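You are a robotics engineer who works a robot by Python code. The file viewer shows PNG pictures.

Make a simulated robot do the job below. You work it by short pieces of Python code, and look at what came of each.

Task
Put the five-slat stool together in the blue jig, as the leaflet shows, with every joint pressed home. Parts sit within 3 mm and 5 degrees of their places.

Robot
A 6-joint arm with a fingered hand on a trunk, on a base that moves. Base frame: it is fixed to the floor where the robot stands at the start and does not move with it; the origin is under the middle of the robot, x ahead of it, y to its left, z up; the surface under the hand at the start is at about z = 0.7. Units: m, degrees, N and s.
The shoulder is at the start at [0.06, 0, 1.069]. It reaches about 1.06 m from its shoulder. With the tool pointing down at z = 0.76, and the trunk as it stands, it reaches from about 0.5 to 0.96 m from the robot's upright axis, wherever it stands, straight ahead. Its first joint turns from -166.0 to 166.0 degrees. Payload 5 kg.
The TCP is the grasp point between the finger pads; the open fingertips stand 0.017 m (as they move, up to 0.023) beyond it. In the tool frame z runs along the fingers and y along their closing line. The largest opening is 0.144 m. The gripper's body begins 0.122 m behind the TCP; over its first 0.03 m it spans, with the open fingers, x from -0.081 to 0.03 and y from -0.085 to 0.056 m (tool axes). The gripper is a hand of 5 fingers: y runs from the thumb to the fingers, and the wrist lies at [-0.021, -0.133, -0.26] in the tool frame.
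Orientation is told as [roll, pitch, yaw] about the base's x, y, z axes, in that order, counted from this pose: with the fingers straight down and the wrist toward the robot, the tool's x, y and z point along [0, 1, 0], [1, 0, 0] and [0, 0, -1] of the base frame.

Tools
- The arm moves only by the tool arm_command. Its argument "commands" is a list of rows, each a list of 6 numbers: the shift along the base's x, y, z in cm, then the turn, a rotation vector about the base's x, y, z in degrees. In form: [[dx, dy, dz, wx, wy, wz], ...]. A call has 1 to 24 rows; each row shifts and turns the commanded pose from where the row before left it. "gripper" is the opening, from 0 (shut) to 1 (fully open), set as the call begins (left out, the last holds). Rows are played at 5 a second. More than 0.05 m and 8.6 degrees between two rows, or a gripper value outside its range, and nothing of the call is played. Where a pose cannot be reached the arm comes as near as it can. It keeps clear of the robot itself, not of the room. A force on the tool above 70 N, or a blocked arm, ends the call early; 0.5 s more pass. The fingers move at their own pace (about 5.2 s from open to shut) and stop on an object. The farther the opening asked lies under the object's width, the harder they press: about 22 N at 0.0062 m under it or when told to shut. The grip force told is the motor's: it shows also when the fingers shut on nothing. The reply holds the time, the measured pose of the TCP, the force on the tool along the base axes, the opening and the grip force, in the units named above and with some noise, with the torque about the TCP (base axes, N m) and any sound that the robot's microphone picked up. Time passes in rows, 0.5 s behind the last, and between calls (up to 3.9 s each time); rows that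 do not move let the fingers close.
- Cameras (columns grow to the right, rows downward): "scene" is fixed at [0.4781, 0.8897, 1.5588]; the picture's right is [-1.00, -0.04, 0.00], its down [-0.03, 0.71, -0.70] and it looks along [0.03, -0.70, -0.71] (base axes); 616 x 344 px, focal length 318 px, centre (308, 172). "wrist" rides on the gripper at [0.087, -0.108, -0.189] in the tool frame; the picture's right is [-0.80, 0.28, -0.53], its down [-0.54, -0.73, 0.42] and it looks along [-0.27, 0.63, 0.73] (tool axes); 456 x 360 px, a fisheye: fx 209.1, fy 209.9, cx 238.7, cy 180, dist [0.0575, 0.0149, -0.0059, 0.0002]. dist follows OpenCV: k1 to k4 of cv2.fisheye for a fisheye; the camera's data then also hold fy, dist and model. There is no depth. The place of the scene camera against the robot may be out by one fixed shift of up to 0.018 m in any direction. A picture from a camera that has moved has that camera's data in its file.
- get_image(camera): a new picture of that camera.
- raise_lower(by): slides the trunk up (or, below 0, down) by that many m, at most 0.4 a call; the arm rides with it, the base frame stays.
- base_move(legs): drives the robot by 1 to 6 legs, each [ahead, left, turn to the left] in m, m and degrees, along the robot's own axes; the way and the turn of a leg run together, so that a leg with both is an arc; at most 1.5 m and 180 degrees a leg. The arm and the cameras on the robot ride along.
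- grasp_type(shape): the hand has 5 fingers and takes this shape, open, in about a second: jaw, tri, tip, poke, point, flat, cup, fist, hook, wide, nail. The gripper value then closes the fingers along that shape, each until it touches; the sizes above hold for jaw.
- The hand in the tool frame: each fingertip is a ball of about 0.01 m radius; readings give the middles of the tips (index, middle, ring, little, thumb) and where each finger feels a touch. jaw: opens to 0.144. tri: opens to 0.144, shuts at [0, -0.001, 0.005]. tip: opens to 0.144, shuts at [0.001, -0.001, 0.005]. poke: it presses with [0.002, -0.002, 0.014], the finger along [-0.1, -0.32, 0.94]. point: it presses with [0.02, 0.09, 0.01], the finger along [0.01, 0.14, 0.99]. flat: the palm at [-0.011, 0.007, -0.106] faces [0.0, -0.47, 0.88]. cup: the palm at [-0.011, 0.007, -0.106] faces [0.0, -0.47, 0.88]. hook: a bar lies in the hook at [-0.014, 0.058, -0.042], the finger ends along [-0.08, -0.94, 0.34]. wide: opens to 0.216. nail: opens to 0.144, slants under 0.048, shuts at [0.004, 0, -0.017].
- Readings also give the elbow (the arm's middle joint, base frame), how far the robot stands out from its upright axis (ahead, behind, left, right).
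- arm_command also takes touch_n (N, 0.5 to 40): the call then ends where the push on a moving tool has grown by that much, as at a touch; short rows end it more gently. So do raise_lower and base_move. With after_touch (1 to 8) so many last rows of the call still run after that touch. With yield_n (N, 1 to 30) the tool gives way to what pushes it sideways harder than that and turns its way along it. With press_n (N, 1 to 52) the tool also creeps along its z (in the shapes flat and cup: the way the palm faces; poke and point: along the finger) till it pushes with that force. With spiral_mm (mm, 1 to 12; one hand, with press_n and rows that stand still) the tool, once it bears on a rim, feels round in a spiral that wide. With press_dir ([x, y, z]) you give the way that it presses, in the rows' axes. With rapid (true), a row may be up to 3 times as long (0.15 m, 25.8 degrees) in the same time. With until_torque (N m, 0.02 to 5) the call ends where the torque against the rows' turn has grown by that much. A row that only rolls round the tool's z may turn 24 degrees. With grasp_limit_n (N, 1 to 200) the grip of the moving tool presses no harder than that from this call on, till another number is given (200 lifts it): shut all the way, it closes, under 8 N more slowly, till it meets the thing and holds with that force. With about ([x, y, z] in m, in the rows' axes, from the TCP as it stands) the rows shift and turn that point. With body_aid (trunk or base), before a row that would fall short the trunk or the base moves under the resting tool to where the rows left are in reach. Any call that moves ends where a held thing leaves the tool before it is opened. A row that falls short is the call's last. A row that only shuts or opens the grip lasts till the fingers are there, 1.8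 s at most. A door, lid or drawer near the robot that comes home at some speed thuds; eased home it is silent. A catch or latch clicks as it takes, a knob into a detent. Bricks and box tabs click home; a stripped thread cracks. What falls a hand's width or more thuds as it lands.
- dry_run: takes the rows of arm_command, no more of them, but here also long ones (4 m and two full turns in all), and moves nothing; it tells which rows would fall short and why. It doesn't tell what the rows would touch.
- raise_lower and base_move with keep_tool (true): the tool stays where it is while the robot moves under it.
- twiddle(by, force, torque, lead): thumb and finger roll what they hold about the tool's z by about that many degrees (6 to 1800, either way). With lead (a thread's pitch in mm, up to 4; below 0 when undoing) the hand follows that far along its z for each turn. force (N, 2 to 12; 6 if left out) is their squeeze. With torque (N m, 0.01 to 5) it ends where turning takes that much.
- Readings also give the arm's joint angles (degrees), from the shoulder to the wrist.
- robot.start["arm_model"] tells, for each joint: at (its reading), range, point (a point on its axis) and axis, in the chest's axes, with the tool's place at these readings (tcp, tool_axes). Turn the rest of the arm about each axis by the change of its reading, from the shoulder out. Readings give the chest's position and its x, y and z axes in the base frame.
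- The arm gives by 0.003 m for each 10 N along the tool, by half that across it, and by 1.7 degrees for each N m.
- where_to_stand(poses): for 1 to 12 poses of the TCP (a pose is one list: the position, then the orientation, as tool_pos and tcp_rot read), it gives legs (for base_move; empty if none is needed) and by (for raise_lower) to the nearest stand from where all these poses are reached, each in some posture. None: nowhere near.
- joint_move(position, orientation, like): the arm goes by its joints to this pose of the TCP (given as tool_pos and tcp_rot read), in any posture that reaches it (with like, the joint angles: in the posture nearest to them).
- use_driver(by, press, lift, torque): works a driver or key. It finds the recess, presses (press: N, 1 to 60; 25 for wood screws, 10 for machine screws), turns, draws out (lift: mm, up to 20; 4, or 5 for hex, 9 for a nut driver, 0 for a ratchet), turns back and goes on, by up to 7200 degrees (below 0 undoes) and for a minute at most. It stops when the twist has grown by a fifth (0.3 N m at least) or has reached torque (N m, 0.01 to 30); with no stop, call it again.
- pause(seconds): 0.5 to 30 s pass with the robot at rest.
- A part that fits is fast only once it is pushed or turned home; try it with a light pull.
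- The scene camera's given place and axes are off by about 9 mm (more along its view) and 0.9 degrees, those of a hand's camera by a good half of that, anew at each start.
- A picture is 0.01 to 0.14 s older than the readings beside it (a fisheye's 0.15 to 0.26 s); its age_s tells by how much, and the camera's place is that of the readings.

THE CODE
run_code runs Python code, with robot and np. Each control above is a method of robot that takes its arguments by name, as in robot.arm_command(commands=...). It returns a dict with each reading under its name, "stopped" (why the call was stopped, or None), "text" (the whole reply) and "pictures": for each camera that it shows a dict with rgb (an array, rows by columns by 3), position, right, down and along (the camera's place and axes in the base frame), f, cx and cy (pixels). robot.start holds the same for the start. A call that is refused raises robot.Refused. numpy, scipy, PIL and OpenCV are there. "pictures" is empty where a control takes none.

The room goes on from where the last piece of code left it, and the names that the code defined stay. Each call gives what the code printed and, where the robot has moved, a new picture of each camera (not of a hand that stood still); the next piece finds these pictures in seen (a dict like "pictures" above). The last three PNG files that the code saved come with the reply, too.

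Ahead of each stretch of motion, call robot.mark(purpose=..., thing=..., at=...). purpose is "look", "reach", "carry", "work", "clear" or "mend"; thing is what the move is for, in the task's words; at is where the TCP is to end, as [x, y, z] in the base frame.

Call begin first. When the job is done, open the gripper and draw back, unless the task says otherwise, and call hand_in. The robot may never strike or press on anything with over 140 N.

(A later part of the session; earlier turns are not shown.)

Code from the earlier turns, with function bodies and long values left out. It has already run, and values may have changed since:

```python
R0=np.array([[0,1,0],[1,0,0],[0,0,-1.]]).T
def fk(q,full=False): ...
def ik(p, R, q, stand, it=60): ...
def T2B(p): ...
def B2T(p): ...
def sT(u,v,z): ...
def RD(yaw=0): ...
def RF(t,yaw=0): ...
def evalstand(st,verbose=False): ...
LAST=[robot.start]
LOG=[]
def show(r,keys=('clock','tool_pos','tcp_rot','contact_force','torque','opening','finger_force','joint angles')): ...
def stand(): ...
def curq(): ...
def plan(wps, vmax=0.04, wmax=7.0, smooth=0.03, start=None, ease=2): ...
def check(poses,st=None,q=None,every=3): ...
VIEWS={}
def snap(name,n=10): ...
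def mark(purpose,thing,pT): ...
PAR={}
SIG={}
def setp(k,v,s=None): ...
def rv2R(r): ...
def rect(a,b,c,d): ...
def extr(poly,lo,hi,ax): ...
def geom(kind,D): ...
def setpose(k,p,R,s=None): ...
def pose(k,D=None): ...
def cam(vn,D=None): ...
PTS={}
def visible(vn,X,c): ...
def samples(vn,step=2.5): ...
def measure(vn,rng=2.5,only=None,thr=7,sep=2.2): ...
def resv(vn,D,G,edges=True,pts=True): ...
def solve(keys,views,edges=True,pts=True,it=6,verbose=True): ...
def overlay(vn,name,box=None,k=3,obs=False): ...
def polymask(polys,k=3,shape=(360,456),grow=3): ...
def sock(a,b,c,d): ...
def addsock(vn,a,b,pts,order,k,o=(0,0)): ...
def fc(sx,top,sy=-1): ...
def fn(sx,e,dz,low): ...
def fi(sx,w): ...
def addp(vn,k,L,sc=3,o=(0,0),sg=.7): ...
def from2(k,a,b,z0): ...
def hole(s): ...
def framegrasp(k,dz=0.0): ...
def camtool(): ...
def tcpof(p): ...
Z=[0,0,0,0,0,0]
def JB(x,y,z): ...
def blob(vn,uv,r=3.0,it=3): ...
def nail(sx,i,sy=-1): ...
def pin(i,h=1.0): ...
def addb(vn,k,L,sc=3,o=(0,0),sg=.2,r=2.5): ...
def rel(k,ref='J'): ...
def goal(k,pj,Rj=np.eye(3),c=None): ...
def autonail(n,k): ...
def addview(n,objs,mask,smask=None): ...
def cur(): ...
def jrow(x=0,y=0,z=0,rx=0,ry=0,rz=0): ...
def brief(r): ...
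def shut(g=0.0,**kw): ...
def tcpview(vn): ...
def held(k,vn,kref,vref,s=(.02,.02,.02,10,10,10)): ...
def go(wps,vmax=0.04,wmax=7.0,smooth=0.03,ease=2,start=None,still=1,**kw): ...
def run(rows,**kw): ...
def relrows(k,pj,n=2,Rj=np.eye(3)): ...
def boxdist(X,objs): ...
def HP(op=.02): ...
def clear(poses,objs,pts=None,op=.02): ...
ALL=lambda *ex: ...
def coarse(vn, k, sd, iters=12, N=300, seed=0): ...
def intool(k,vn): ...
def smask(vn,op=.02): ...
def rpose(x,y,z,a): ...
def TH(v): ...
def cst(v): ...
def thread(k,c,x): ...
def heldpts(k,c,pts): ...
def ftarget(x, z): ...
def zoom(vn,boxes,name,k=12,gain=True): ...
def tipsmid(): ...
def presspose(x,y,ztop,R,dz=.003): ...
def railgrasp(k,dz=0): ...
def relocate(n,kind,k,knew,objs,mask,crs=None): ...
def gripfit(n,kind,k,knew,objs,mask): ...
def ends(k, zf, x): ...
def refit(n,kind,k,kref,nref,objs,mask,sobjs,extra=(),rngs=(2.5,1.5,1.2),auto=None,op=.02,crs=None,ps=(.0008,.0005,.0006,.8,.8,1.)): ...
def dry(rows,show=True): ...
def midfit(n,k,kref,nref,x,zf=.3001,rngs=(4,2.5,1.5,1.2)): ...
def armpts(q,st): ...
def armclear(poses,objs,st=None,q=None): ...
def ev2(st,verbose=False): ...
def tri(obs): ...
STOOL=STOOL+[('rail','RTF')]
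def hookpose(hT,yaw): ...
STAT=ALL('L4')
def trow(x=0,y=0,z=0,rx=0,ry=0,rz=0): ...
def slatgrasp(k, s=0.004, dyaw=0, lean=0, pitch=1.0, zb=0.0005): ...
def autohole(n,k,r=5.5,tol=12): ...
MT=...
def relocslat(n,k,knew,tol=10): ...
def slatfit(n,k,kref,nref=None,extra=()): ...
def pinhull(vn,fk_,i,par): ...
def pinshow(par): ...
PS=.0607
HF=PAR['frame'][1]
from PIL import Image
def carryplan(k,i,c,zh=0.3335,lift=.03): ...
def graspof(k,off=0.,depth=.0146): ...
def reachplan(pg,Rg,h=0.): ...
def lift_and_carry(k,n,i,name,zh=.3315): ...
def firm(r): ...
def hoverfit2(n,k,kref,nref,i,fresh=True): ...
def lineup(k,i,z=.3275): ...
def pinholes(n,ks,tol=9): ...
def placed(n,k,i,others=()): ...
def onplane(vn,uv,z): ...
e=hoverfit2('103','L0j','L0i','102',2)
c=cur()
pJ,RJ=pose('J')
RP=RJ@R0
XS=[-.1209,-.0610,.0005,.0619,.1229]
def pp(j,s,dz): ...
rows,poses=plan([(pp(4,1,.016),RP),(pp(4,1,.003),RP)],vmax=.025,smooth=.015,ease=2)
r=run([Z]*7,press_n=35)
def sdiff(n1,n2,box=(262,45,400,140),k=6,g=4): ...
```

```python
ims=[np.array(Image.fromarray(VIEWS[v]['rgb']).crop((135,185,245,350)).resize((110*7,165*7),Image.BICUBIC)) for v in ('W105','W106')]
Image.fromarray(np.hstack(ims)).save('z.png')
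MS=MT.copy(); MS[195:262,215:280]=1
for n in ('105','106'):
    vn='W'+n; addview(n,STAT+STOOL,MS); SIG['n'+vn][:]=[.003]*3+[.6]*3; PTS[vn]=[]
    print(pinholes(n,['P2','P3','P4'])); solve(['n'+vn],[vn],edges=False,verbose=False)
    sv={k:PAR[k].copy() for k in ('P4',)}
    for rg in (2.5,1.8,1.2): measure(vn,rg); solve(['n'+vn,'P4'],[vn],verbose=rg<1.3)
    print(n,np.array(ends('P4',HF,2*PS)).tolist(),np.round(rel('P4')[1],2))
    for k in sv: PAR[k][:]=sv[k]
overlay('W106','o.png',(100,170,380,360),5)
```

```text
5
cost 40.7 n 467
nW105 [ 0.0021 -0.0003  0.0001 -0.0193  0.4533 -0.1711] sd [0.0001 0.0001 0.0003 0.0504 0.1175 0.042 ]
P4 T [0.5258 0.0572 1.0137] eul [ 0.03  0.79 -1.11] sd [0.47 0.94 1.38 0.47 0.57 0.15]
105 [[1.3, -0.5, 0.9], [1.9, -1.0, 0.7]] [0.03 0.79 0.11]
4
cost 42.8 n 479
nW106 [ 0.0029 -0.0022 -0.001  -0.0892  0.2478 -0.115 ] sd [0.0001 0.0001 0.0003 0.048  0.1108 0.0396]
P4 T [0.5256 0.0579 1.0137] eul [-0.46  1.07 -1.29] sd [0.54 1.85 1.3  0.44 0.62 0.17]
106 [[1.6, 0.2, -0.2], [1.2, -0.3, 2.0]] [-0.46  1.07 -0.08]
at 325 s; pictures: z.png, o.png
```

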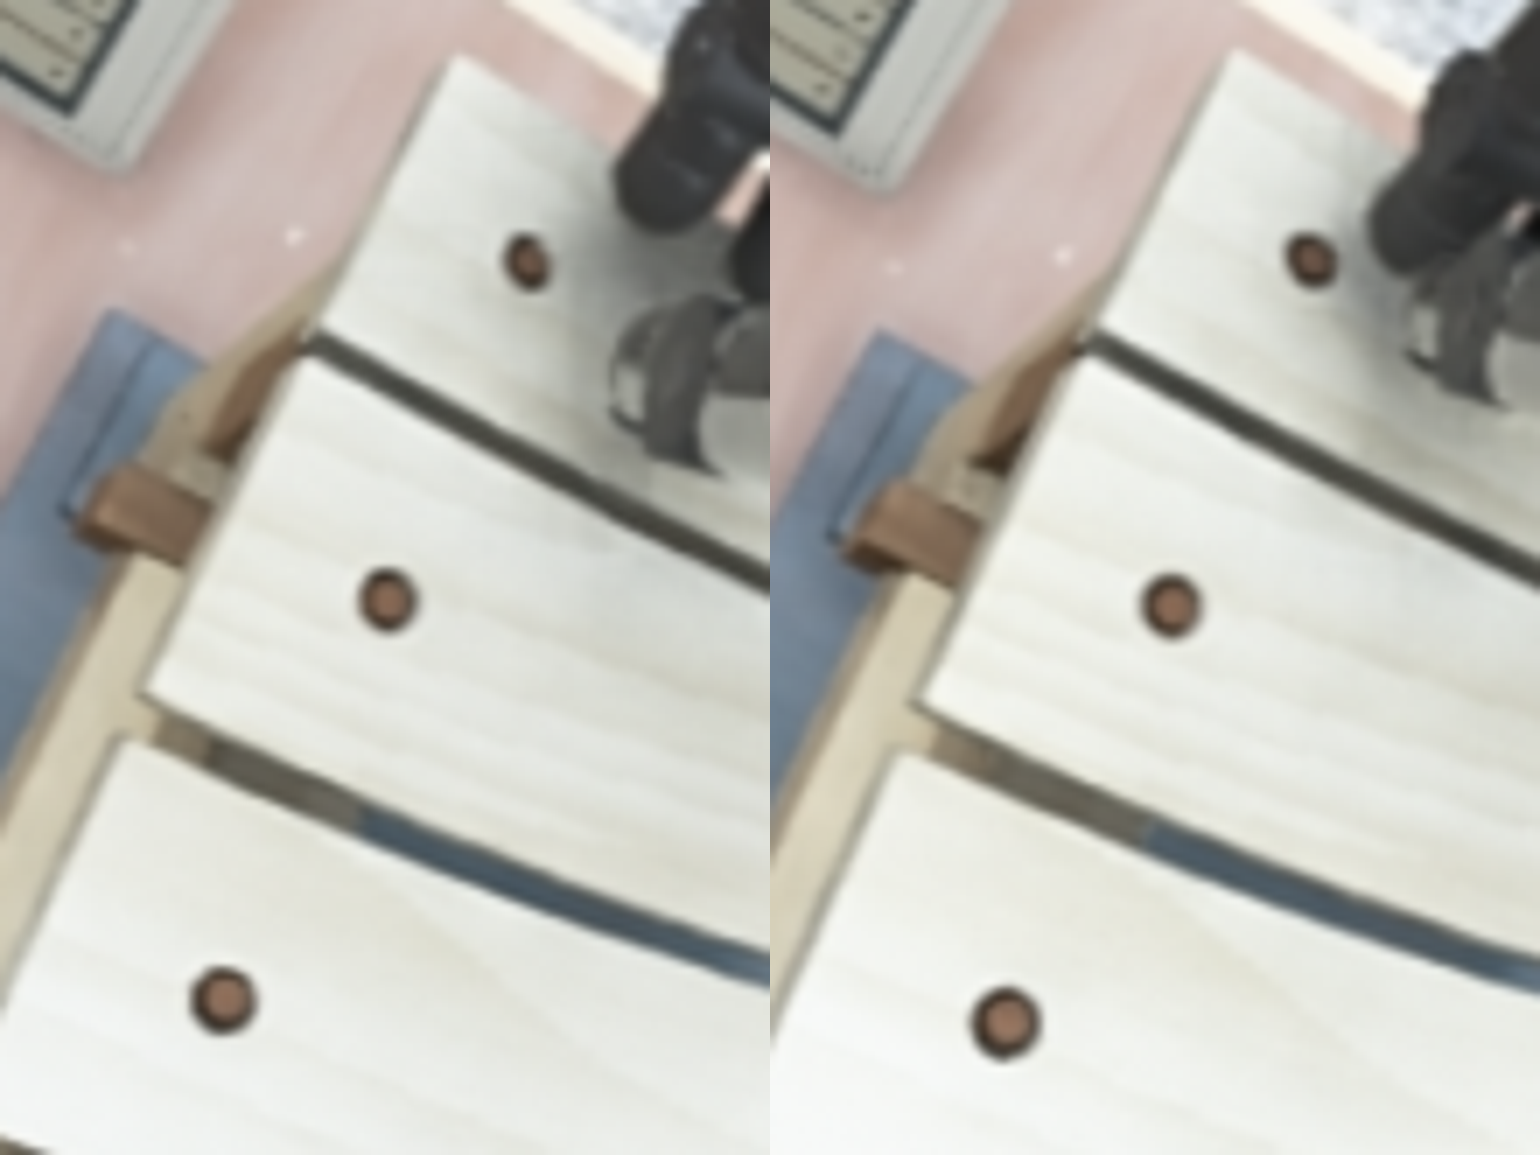

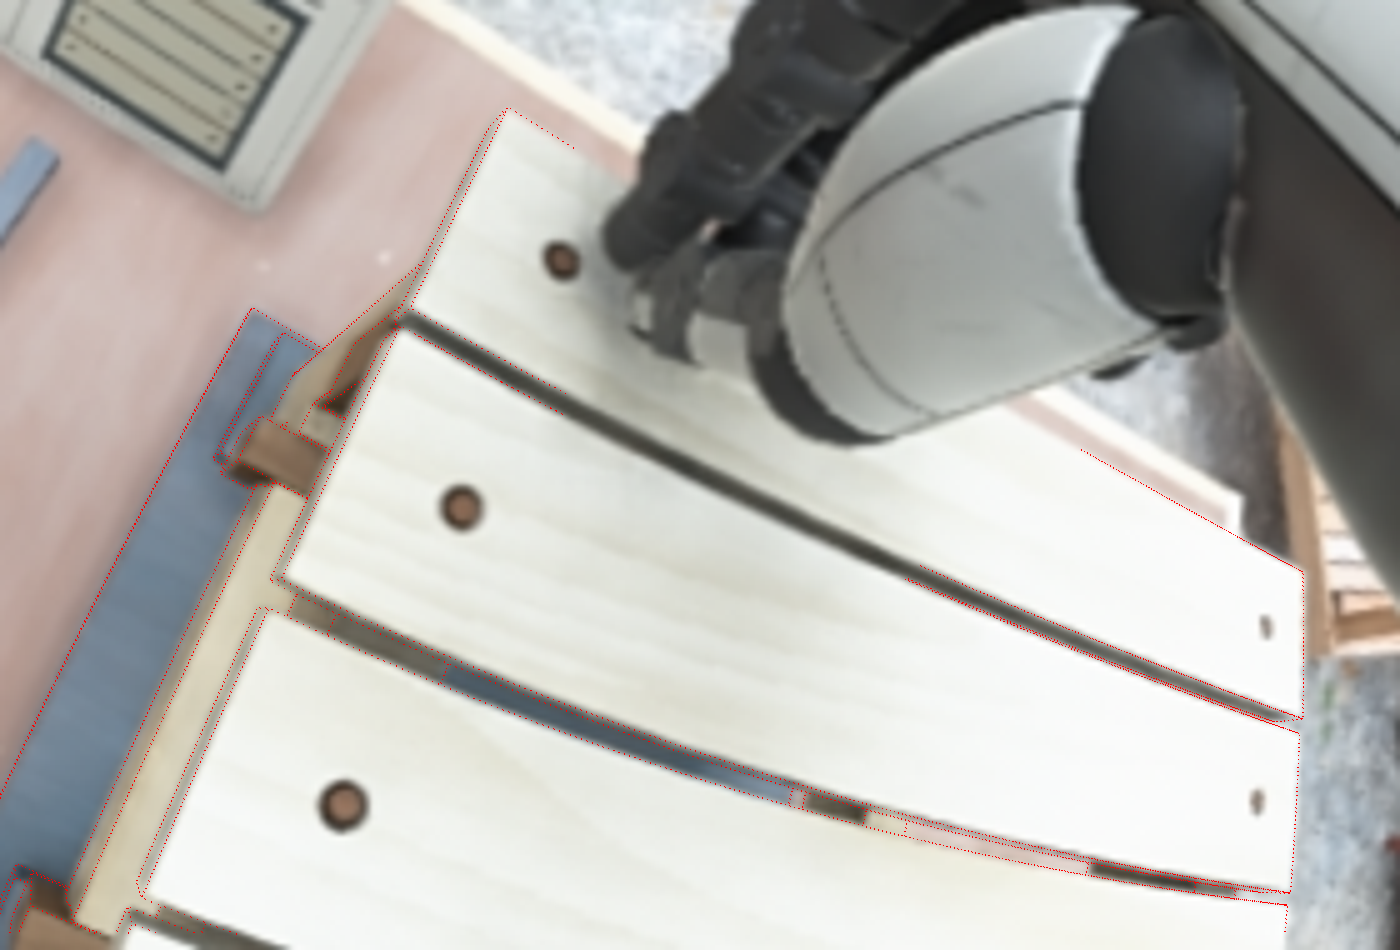

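```python
NM=['first slat','second slat','third slat','fourth slat','fifth slat']
def hop(dx,dy,dz=0.):
    L=np.hypot(dx,dy); w=np.array([.2,.45,.35]) if L<100 else np.array([.4,.8,1,1,1,1,1,.8,.4]); w=w/w.sum(); zz=np.zeros(len(w)); zz[0]=6; zz[-1]=-6
    if L>=100: zz[1]=5; zz[-2]=-5
    return [jrow(0,0,8),jrow(0,0,10)]+[jrow(dx*a,dy*a,z) for a,z in zip(w,zz)]+[jrow(0,0,-9),jrow(0,0,-9+dz),Z]
def presshop(j,s,dx,dy):
    f=LAST[0]['contact_force'][2]; dz=float(np.clip((f-35)*.25,-2.5,2.5)); rows=hop(dx,dy,dz); assert dry(rows)
    mark('work',NM[j],B2T(pp(j,s,0))); r=run(rows); print('  push',r['contact_force']); assert not r['stopped'] and r['contact_force'][2]<52 and np.hypot(*r['contact_force'][:2])<9; return r
r=presshop(3,1,-62,0)
```

```text
t 326.9 J [ 65.4 122.2 339.4] F [ 2.3 -0.3 39.5] M [ 0.32 -0.18 -0.02] open 0.0 17.4 stopped None {'touch': [[0.0085, 0.0079, 0.0148], None, None, None, [0.0027, -0.0059, 0.0113]]}
  push [2.1, -1.0, 39.5]
at 327 s; pictures: scene, wrist
```

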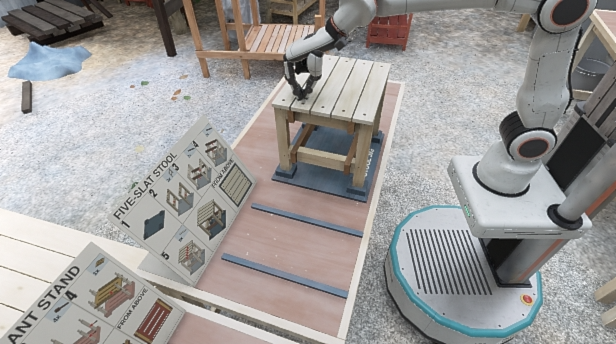

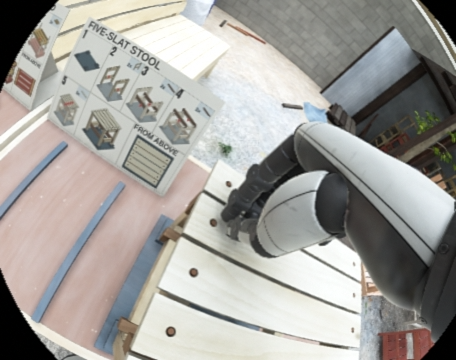

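```python
r=presshop(2,1,-62,0); r=presshop(1,1,-61,0); r=presshop(0,1,-60,0); snap('107'); sdiff('105','107')
print(dry(hop(0,-252)+[jrow(243,0,0)]))
```

```text
t 329.0 J [  6.  123.2 338.9] F [ 9.3 -0.5 35.2] M [ 0.33 -0.44 -0.09] open 0.0 21.9 stopped None {'touch': [[0.0086, 0.0066, 0.0133], None, None, None, None]}
  push [8.7, -3.2, 35.2]
Traceback (most recent call last):
  File "code149", line 1, in <module>
    r=presshop(2,1,-62,0); r=presshop(1,1,-61,0); r=presshop(0,1,-60,0); snap('107'); sdiff('105','107')
  File "code148", line 8, in presshop
    mark('work',NM[j],B2T(pp(j,s,0))); r=run(rows); print('  push',r['contact_force']); assert not r['stopped'] and r['contact_force'][2]<52 and np.hypot(*r['contact_force'][:2])<9; return r
                                                                                               ^^^^^^^^^^^^^^^^^^^^^^^^^^^^^^^^^^^^^^^^^^^^^^^^^^^^^^^^^^^^^^^^^^^^^^^^^^^^^^^^^^^^^
AssertionError
at 329 s; pictures: scene, wrist
```

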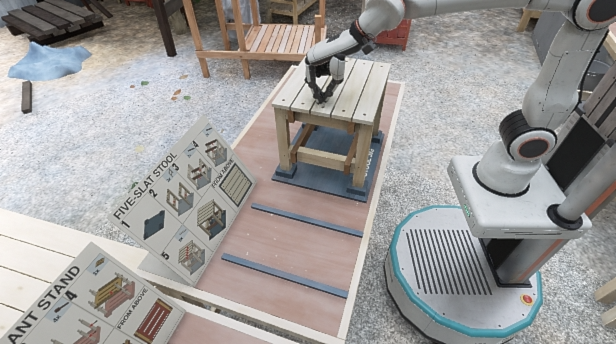

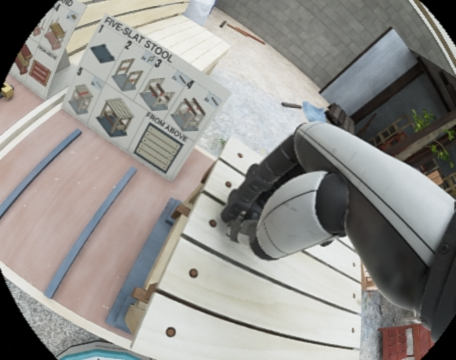

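```python
print(LAST[0]['text']); snap('107'); sdiff('105','107',box=(262,45,400,210),k=5)
```

```text
clock: 329.0
tool_pos: [0.4457, 0.0634, 1.0411]
tcp_rot: [0.6, -2.3, -17.3]
contact_force: [8.7, -3.2, 35.2]
torque: [0.18, -0.52, -0.09]
opening: 0.0
finger_force: 21.9
shape: tri
fingertips: [[0.013, 0.0038, 0.0053], [-0.0142, 0.0038, 0.0033], [-0.0357, -0.0071, -0.0913], [-0.0518, -0.0076, -0.0968], [0.0003, -0.0044, 0.0023]]
touch: [[0.0086, 0.0066, 0.0133], -, -, -, -]
joint angles: [7.5, -2.1, 0.0, 101.6, -21.4, 48.7, 1.7]
elbow: [-0.105, 0.1329, 1.3255]
joints allow a turn about the tool's z of: [110.0, -120.0]
trunk travel left (down, up): [-0.378, 0.212]
robot x, y, heading: [-0.1999, 0.14, 0.0]
stands out: [0.696, 0.319, 0.319, 0.319]
chest position: [-0.1934, 0.1406, 0.9686]
chest axes: [[1.0, -0.0004, 0.0005], [0.0004, 1.0, -0.0003], [-0.0005, 0.0003, 1.0]]
at 329 s; pictures: d.png
```

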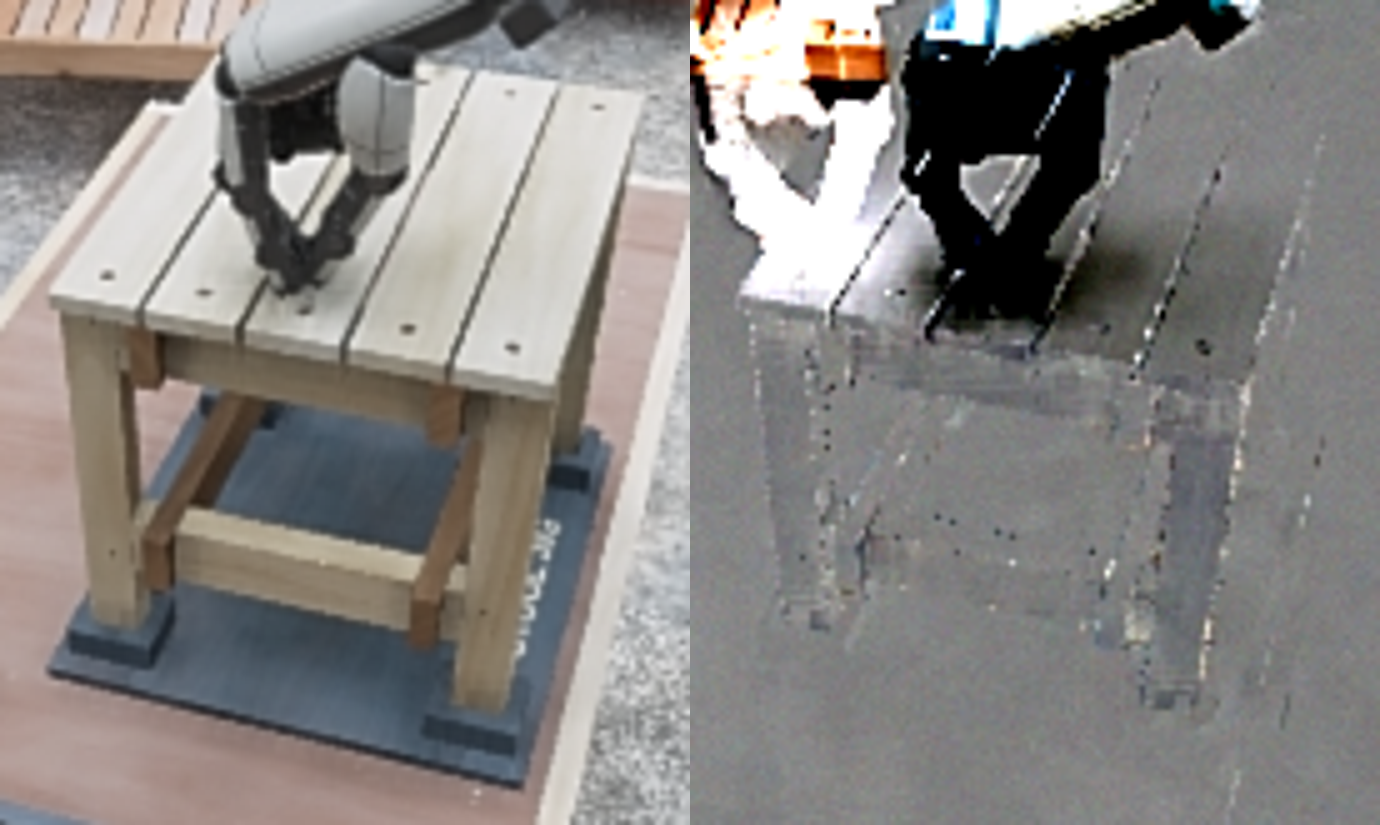

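```python
def hop(dx,dy,dz=0.,cx=0.):
    L=np.hypot(dx,dy); w=np.array([.3,.45,.25]) if L<100 else np.array([.5,.9,1,1,1,1,.8,.4]); w=w/w.sum(); zz=np.zeros(len(w)); zz[0]=7; zz[-1]=-1
    if L>=100: zz[1]=4; zz[-2]=-4
    return [jrow(0,0,8),jrow(0,0,10)]+[jrow((dx-cx)*a,dy*a,z) for a,z in zip(w,zz)]+[jrow(0,0,-9),jrow(0,0,-8),jrow(cx,0,-7+dz),Z]
def presshop(j,s,dx,dy,ft=30,cx=.7,**kw):
    f=LAST[0]['contact_force'][2]; dz=float(np.clip((f-ft)*.27,-2.5,2.5)); rows=hop(dx,dy,dz,cx); assert dry(rows)
    mark('work',NM[j],B2T(pp(j,s,0))); r=run(rows,**kw); assert not r['stopped'] and r['contact_force'][2]<50 and np.hypot(*r['contact_force'][:2])<7.5; return r
r=presshop(1,1,-62,0,ft=27,gripper=0.05); print(r['fingertips'])
r=presshop(0,1,-59,0); snap('108'); sdiff('105','108',box=(262,45,400,210),k=5)
print(dry(hop(0,-252)+[jrow(243,0,0)]))
```

```text
t 331.3 J [-65.4 123.2 336.5] F [-12.5  -0.6  33.3] M [0.2  0.57 0.08] open 0.0098 13.0 stopped None {'touch': [None, None, None, None, [0.0049, -0.011, 0.0142]]}
Traceback (most recent call last):
  File "code151", line 8, in <module>
    r=presshop(1,1,-62,0,ft=27,gripper=0.05); print(r['fingertips'])
  File "code151", line 7, in presshop
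    mark('work',NM[j],B2T(pp(j,s,0))); r=run(rows,**kw); assert not r['stopped'] and r['contact_force'][2]<50 and np.hypot(*r['contact_force'][:2])<7.5; return r
                                                                ^^^^^^^^^^^^^^^^^^^^^^^^^^^^^^^^^^^^^^^^^^^^^^^^^^^^^^^^^^^^^^^^^^^^^^^^^^^^^^^^^^^^^^^
AssertionError
at 331 s; pictures: scene, wrist
```

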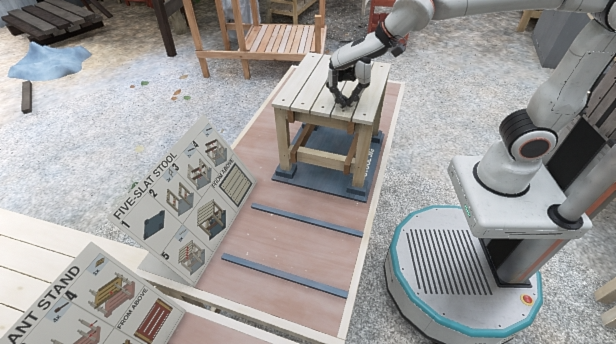

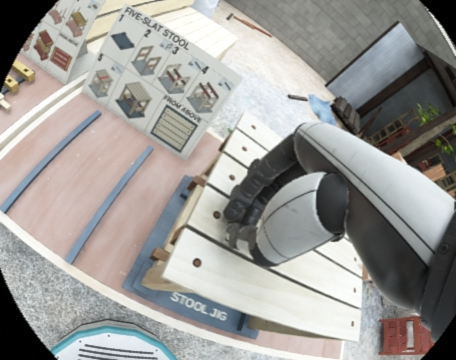

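```python
print(LAST[0]['text']); snap('108'); sdiff('105','108',box=(262,45,400,210),k=5)
for l in LOG[-5:]: print(l['tcp_rot'],l['fingertips'][0],l['fingertips'][1],l['fingertips'][4],l['contact_force'],l['torque'])
```

```text
clock: 331.3
tool_pos: [0.3775, 0.0845, 1.0387]
tcp_rot: [0.6, 0.1, -17.1]
contact_force: [-12.1, 3.1, 33.3]
torque: [0.36, 0.49, 0.08]
opening: 0.0098
finger_force: 13.0
shape: tri
fingertips: [[0.011, 0.0064, 0.003], [-0.0132, 0.0072, 0.0018], [-0.0355, -0.0103, -0.0848], [-0.0507, -0.0112, -0.0939], [-0.0004, -0.0081, 0.0007]]
touch: [-, -, -, -, [0.0049, -0.011, 0.0142]]
joint angles: [6.0, -11.3, 0.0, 110.2, -22.7, 52.6, 1.7]
elbow: [-0.1629, 0.1435, 1.3264]
joints allow a turn about the tool's z of: [120.0, -120.0]
trunk travel left (down, up): [-0.378, 0.212]
robot x, y, heading: [-0.2002, 0.1401, 0.0]
stands out: [0.635, 0.319, 0.319, 0.319]
chest position: [-0.1937, 0.1409, 0.9693]
chest axes: [[1.0, -0.0003, 0.0019], [0.0003, 1.0, -0.0006], [-0.0019, 0.0006, 1.0]]
[0.0, 0.0, -17.1] [0.0122, 0.0089, 0.0057] [-0.0117, 0.0074, 0.0053] [0.0004, -0.0135, 0.0044] [0.3, 0.0, -0.1] [-0.02, 0.03, -0.01]
[0.4, -1.4, -17.3] [0.0114, 0.0031, 0.0056] [-0.0128, 0.0057, 0.0043] [-0.0005, -0.0077, 0.003] [1.8, -1.8, 35.1] [0.18, 0.04, -0.03]
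[0.6, -1.9, -17.3] [0.0121, 0.0061, 0.0062] [-0.0136, 0.0035, 0.0036] [-0.0001, -0.0064, 0.0025] [2.1, -1.0, 39.5] [0.25, -0.27, -0.02]
[0.6, -2.3, -17.3] [0.013, 0.0038, 0.0053] [-0.0142, 0.0038, 0.0033] [0.0003, -0.0044, 0.0023] [8.7, -3.2, 35.2] [0.18, -0.52, -0.09]
[0.6, 0.1, -17.1] [0.011, 0.0064, 0.003] [-0.0132, 0.0072, 0.0018] [-0.0004, -0.0081, 0.0007] [-12.1, 3.1, 33.3] [0.36, 0.49, 0.08]
at 331 s; pictures: d.png
```

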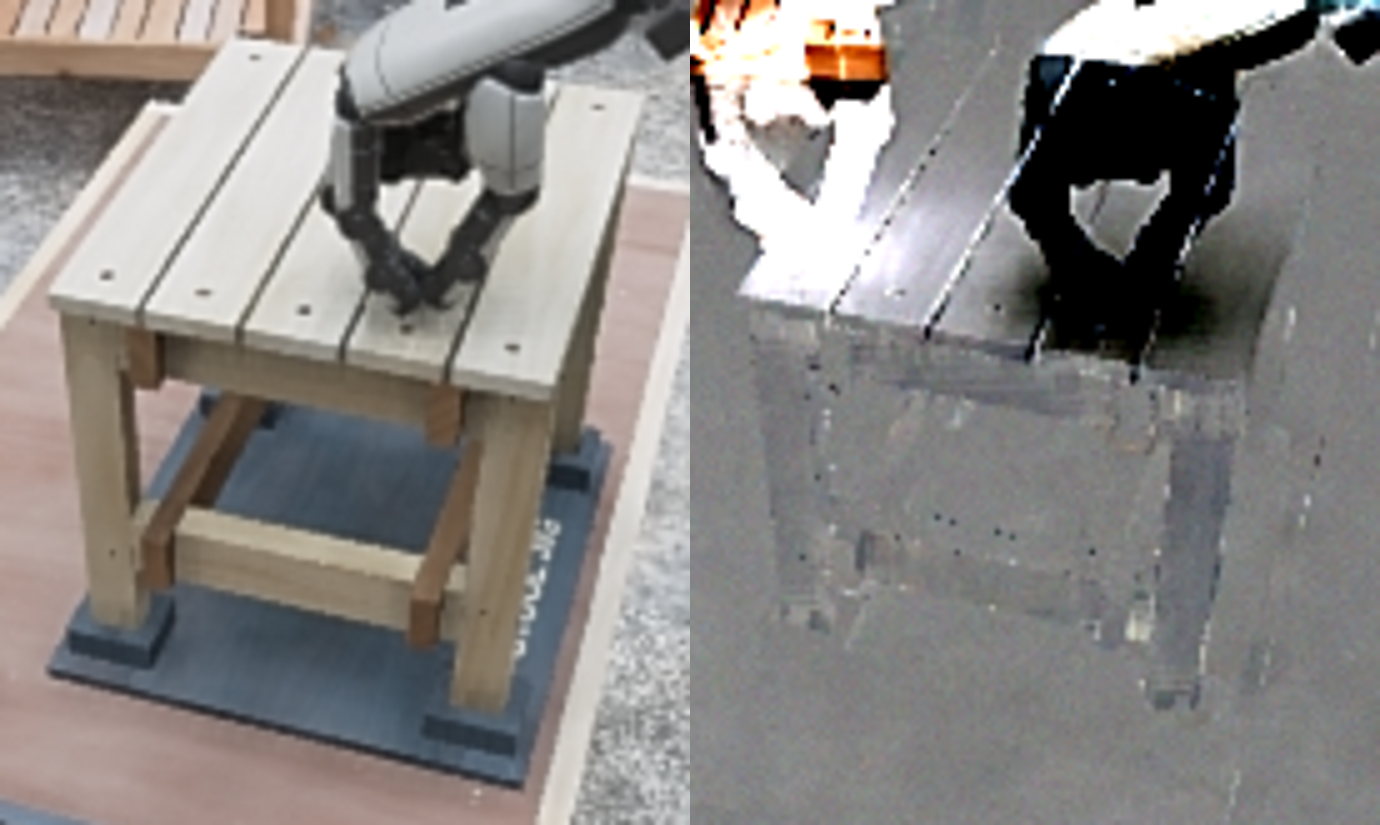

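```python
def hop(dx,dy,dz=0.,cx=0.):
    L=np.hypot(dx,dy); w=np.array([.3,.45,.25]) if L<100 else np.array([.5,.9,1,1,1,1,.8,.4]); w=w/w.sum(); zz=np.zeros(len(w)); zz[0]=7; zz[-1]=-1
    if L>=100: zz[1]=4; zz[-2]=-4
    return [jrow(-cx*.6,0,9),jrow(-cx*.4,0,11)]+[jrow(dx*a,dy*a,z) for a,z in zip(w,zz)]+[jrow(0,0,-10),jrow(cx*.4,0,-9),jrow(cx*.6,0,-7+dz),Z]
r=presshop(0,1,-62,0,ft=29,cx=-3.5); print(r['fingertips'])
print(dry(hop(0,-250)+[jrow(243,0,0)]))
r=presshop(0,-1,0,-250,ft=29,cx=-3.5); print(r['fingertips'])
snap('109'); sdiff('105','109',box=(262,45,400,210),k=5)
```

```text
t 332.5 J [-105.1  122.5  346.4] F [ 0.  -1.   0.4] M [ 0.02 -0.06 -0.01] open 0.0068 0.0 stopped stopped in row 5: the held thing left the tool; the commanded pose is now the measured one {'stopped in row 5': 'the held thing left the tool; the commanded pose is now the measured one'}
Traceback (most recent call last):
  File "code153", line 5, in <module>
    r=presshop(0,1,-62,0,ft=29,cx=-3.5); print(r['fingertips'])
  File "code151", line 7, in presshop
    mark('work',NM[j],B2T(pp(j,s,0))); r=run(rows,**kw); assert not r['stopped'] and r['contact_force'][2]<50 and np.hypot(*r['contact_force'][:2])<7.5; return r
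                                                                ^^^^^^^^^^^^^^^^^^^^^^^^^^^^^^^^^^^^^^^^^^^^^^^^^^^^^^^^^^^^^^^^^^^^^^^^^^^^^^^^^^^^^^^
AssertionError
at 332 s; pictures: scene, wrist
```

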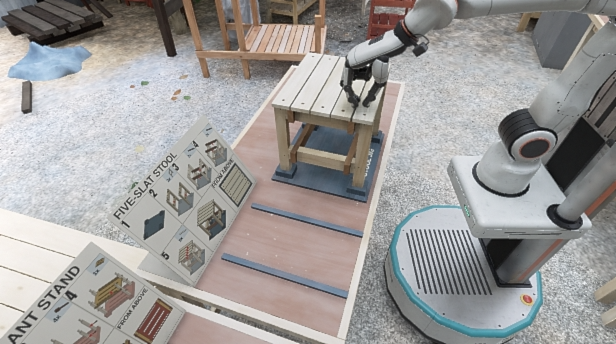

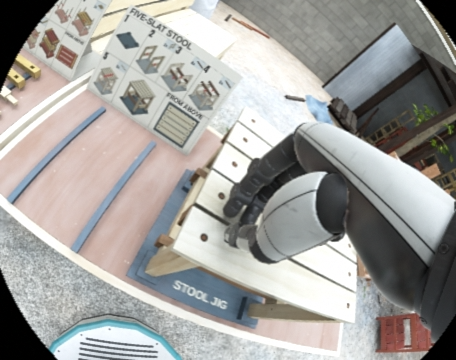

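```python
r=run([jrow(-9,0,2),jrow(-6,0,0),jrow(0,0,-4),jrow(0,0,-6),jrow(0,0,-6),jrow(0,0,-4.5),Z],gripper=0.0); print(r['fingertips'])
assert not r['stopped'] and np.hypot(*r['contact_force'][:2])<7.5
def hop(dx,dy,dz=0.,cx=0.):
    L=np.hypot(dx,dy); w=np.array([.3,.45,.25]) if L<100 else np.array([.5,.9,1,1,1,1,.8,.4]); w=w/w.sum(); zz=np.zeros(len(w)); zz[0]=6; zz[-1]=-1
    if L>=100: zz[1]=4; zz[-2]=-4
    return [jrow(0,0,9),jrow(0,0,11)]+[jrow(dx*a,dy*a,z) for a,z in zip(w,zz)]+[jrow(0,0,-9),jrow(0,0,-9),jrow(0,0,-7+dz),Z]
r=presshop(0,-1,0,-250,ft=30); print(r['fingertips'])
snap('109'); sdiff('105','109',box=(262,45,400,210),k=5)
```

```text
t 334.4 J [-120.6  123.   339.6] F [-3.  -0.4 19. ] M [ 0.1   0.11 -0.04] open 0.0001 21.7 stopped None {'touch': [None, None, None, None, [0.0026, -0.002, 0.0099]]}
[[0.0134, 0.0063, 0.0048], [-0.0125, 0.0047, 0.0048], [-0.0357, -0.0082, -0.0921], [-0.0522, -0.0074, -0.0993], [0.0006, -0.004, 0.003]]
t 337.7 J [-119.7 -129.   339.2] F [-3.  -1.9 25.7] M [0.11 0.04 0.02] open 0.0001 21.9 stopped None {'touch': [[0.0072, 0.0062, 0.011], None, None, None, [0.0022, -0.0031, 0.0103]]}
[[0.0121, 0.0076, 0.0049], [-0.0127, 0.005, 0.0047], [-0.0363, -0.0068, -0.0893], [-0.052, -0.0099, -0.097], [0.0013, -0.0039, 0.002]]
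at 338 s; pictures: scene, wrist, d.png
```

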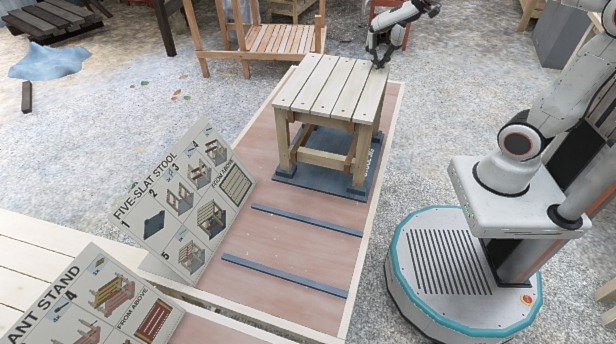

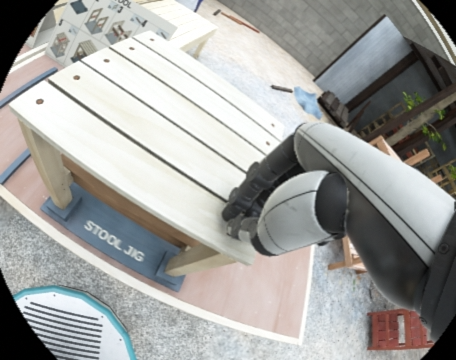

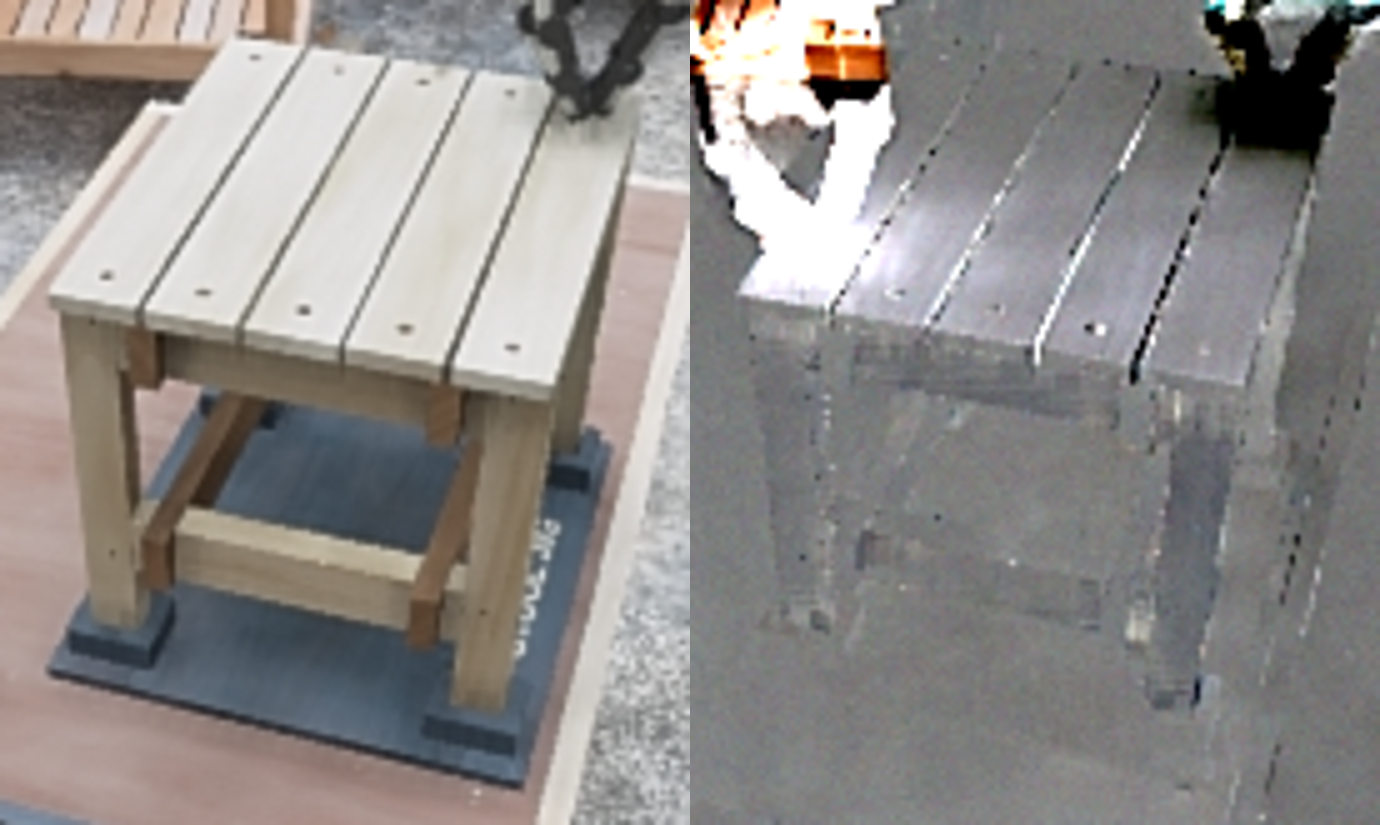

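```python
for j,dx in ((1,61),(2,61),(3,61),(4,60)): r=presshop(j,-1,dx,0,ft=31)
snap('110'); sdiff('109','110',box=(262,45,400,210),k=5)
```

```text
t 340.0 J [ -58.5 -126.   338.6] F [-2.   1.4 24.3] M [ 0.18 -0.11 -0.01] open 0.0001 14.5 stopped None {'touch': [[0.0069, 0.0068, 0.0132], None, None, None, [0.0009, -0.0027, 0.0084]]}
t 342.3 J [   2.2 -125.9  338.6] F [-0.6  2.4 27.9] M [ 0.23 -0.09  0.07] open 0.0001 10.8 stopped None {'touch': [[0.0078, 0.008, 0.0135], None, None, None, [0.0015, -0.0025, 0.0097]]}
t 344.6 J [  62.4 -126.9  339.8] F [-0.6 -0.4 29.3] M [ 0.1  -0.08 -0.02] open 0.0001 5.1 stopped None {'touch': [[0.0073, 0.0072, 0.0128], None, None, None, [0.0009, -0.0032, 0.0103]]}
t 346.9 J [ 122.2 -126.8  340.1] F [ 0.8  0.8 28. ] M [ 0.19 -0.11  0.04] open 0.0001 19.4 stopped None {'touch': [[0.0065, 0.0078, 0.0144], None, None, None, [0.0019, -0.0044, 0.0095]]}
at 347 s; pictures: scene, wrist, d.png
```

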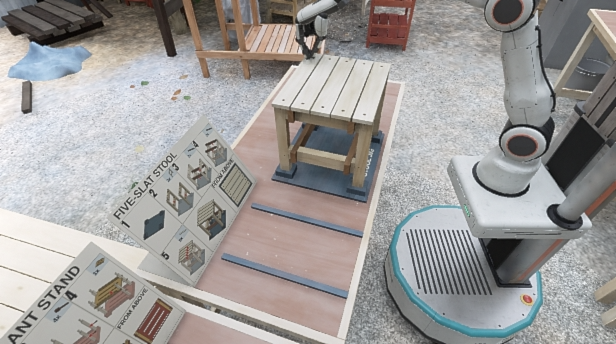

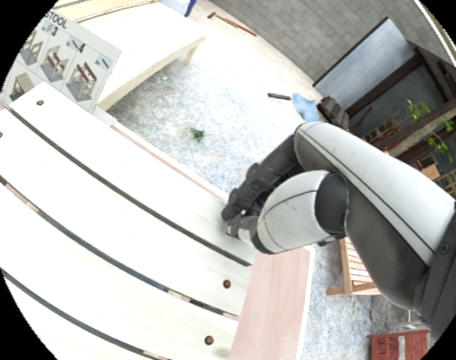

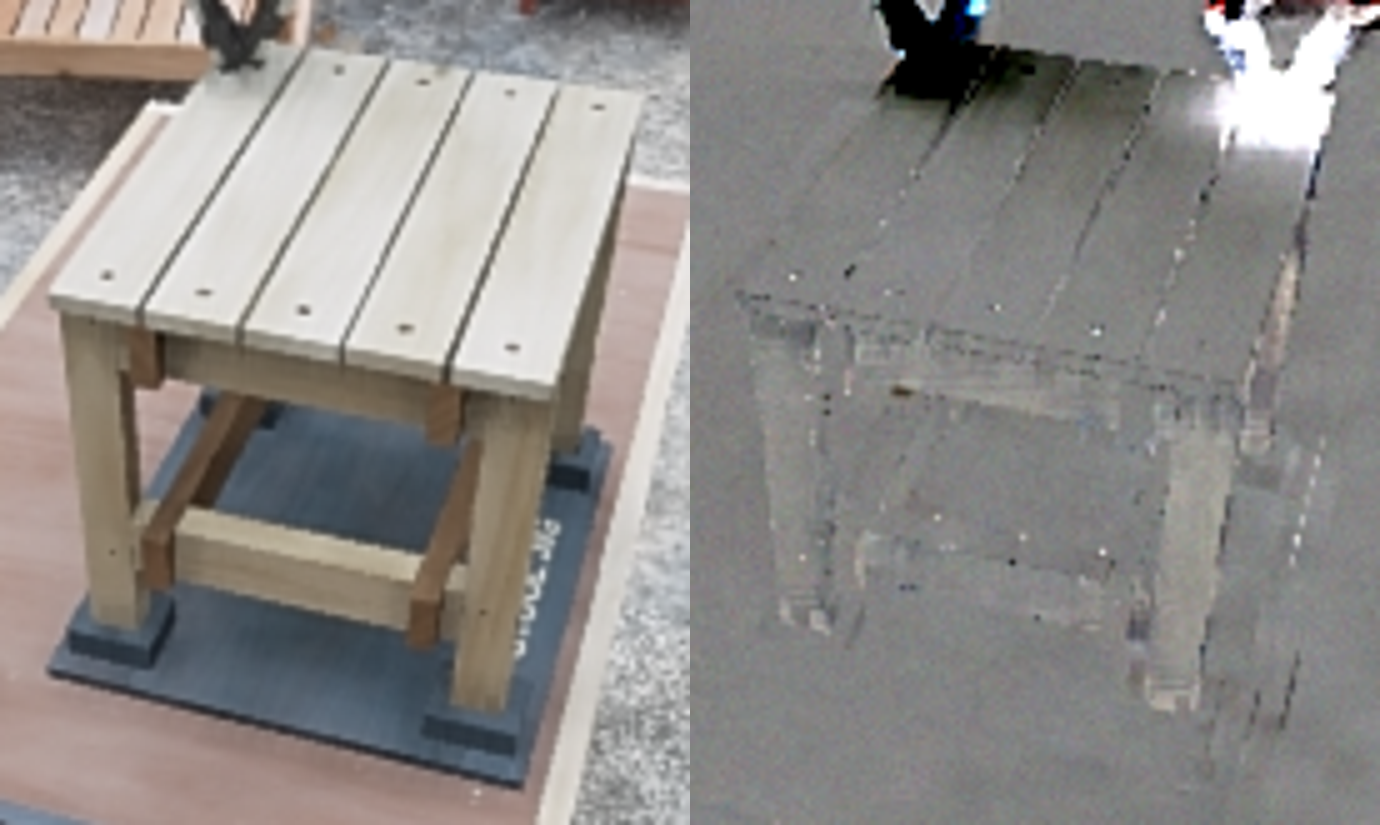

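```python
c=cur(); pe=pJ+RJ@np.array([-.17,.0,.47])
rows,poses=plan([(c[0]+[0,0,.07],RP),(pe,RP)],vmax=.04,smooth=.05,ease=2,start=(c[0],RP)); rows=[jrow(0,0,13)]+rows+[Z]*3; check(poses); print(clear(poses,STOOL,None,.1)[0]); assert dry(rows)
mark('clear','stool',B2T(pe))
r=run(rows,gripper=1.0)
if r['opening']<.13: r=brief(robot.pause(seconds=2.0))
snap('111')
Image.fromarray(VIEWS['W111']['rgb'].astype(np.uint8)).resize((456*3,360*3),Image.BICUBIC).save('w.png')
sdiff('110','111',box=(262,45,400,210),k=5)
```

```text
0 [ 0.522 -0.069  1.055] [ 34.  23.  68.  -5.  64. -38.] 0.0 0.084 5
3 [ 0.479 -0.049  1.121] [ 34.  16.  68.  -8.  71. -39.] 0.0 0.085 5
6 [ 0.373 -0.001  1.143] [ 32.  -4.  88.  -9.  70. -36.] 0.0 0.107 6
9 [0.268 0.048 1.165] [ 28. -21. 101. -14.  75. -33.] 0.0 0.103 6
11 [0.232 0.064 1.172] [ 27. -26. 104. -16.  78. -32.] 0.0 0.096 2
[ 14.  39.  65.  79.  85.  93. 100. 108. 115. 122. 127. 130.]
t 351.0 J [-169.3   -1.6  463.5] F [-0.3  0.1 -0.2] M [0.   0.03 0.02] open 0.139 0.0 stopped None {}
at 351 s; pictures: scene, wrist, w.png, d.png
```

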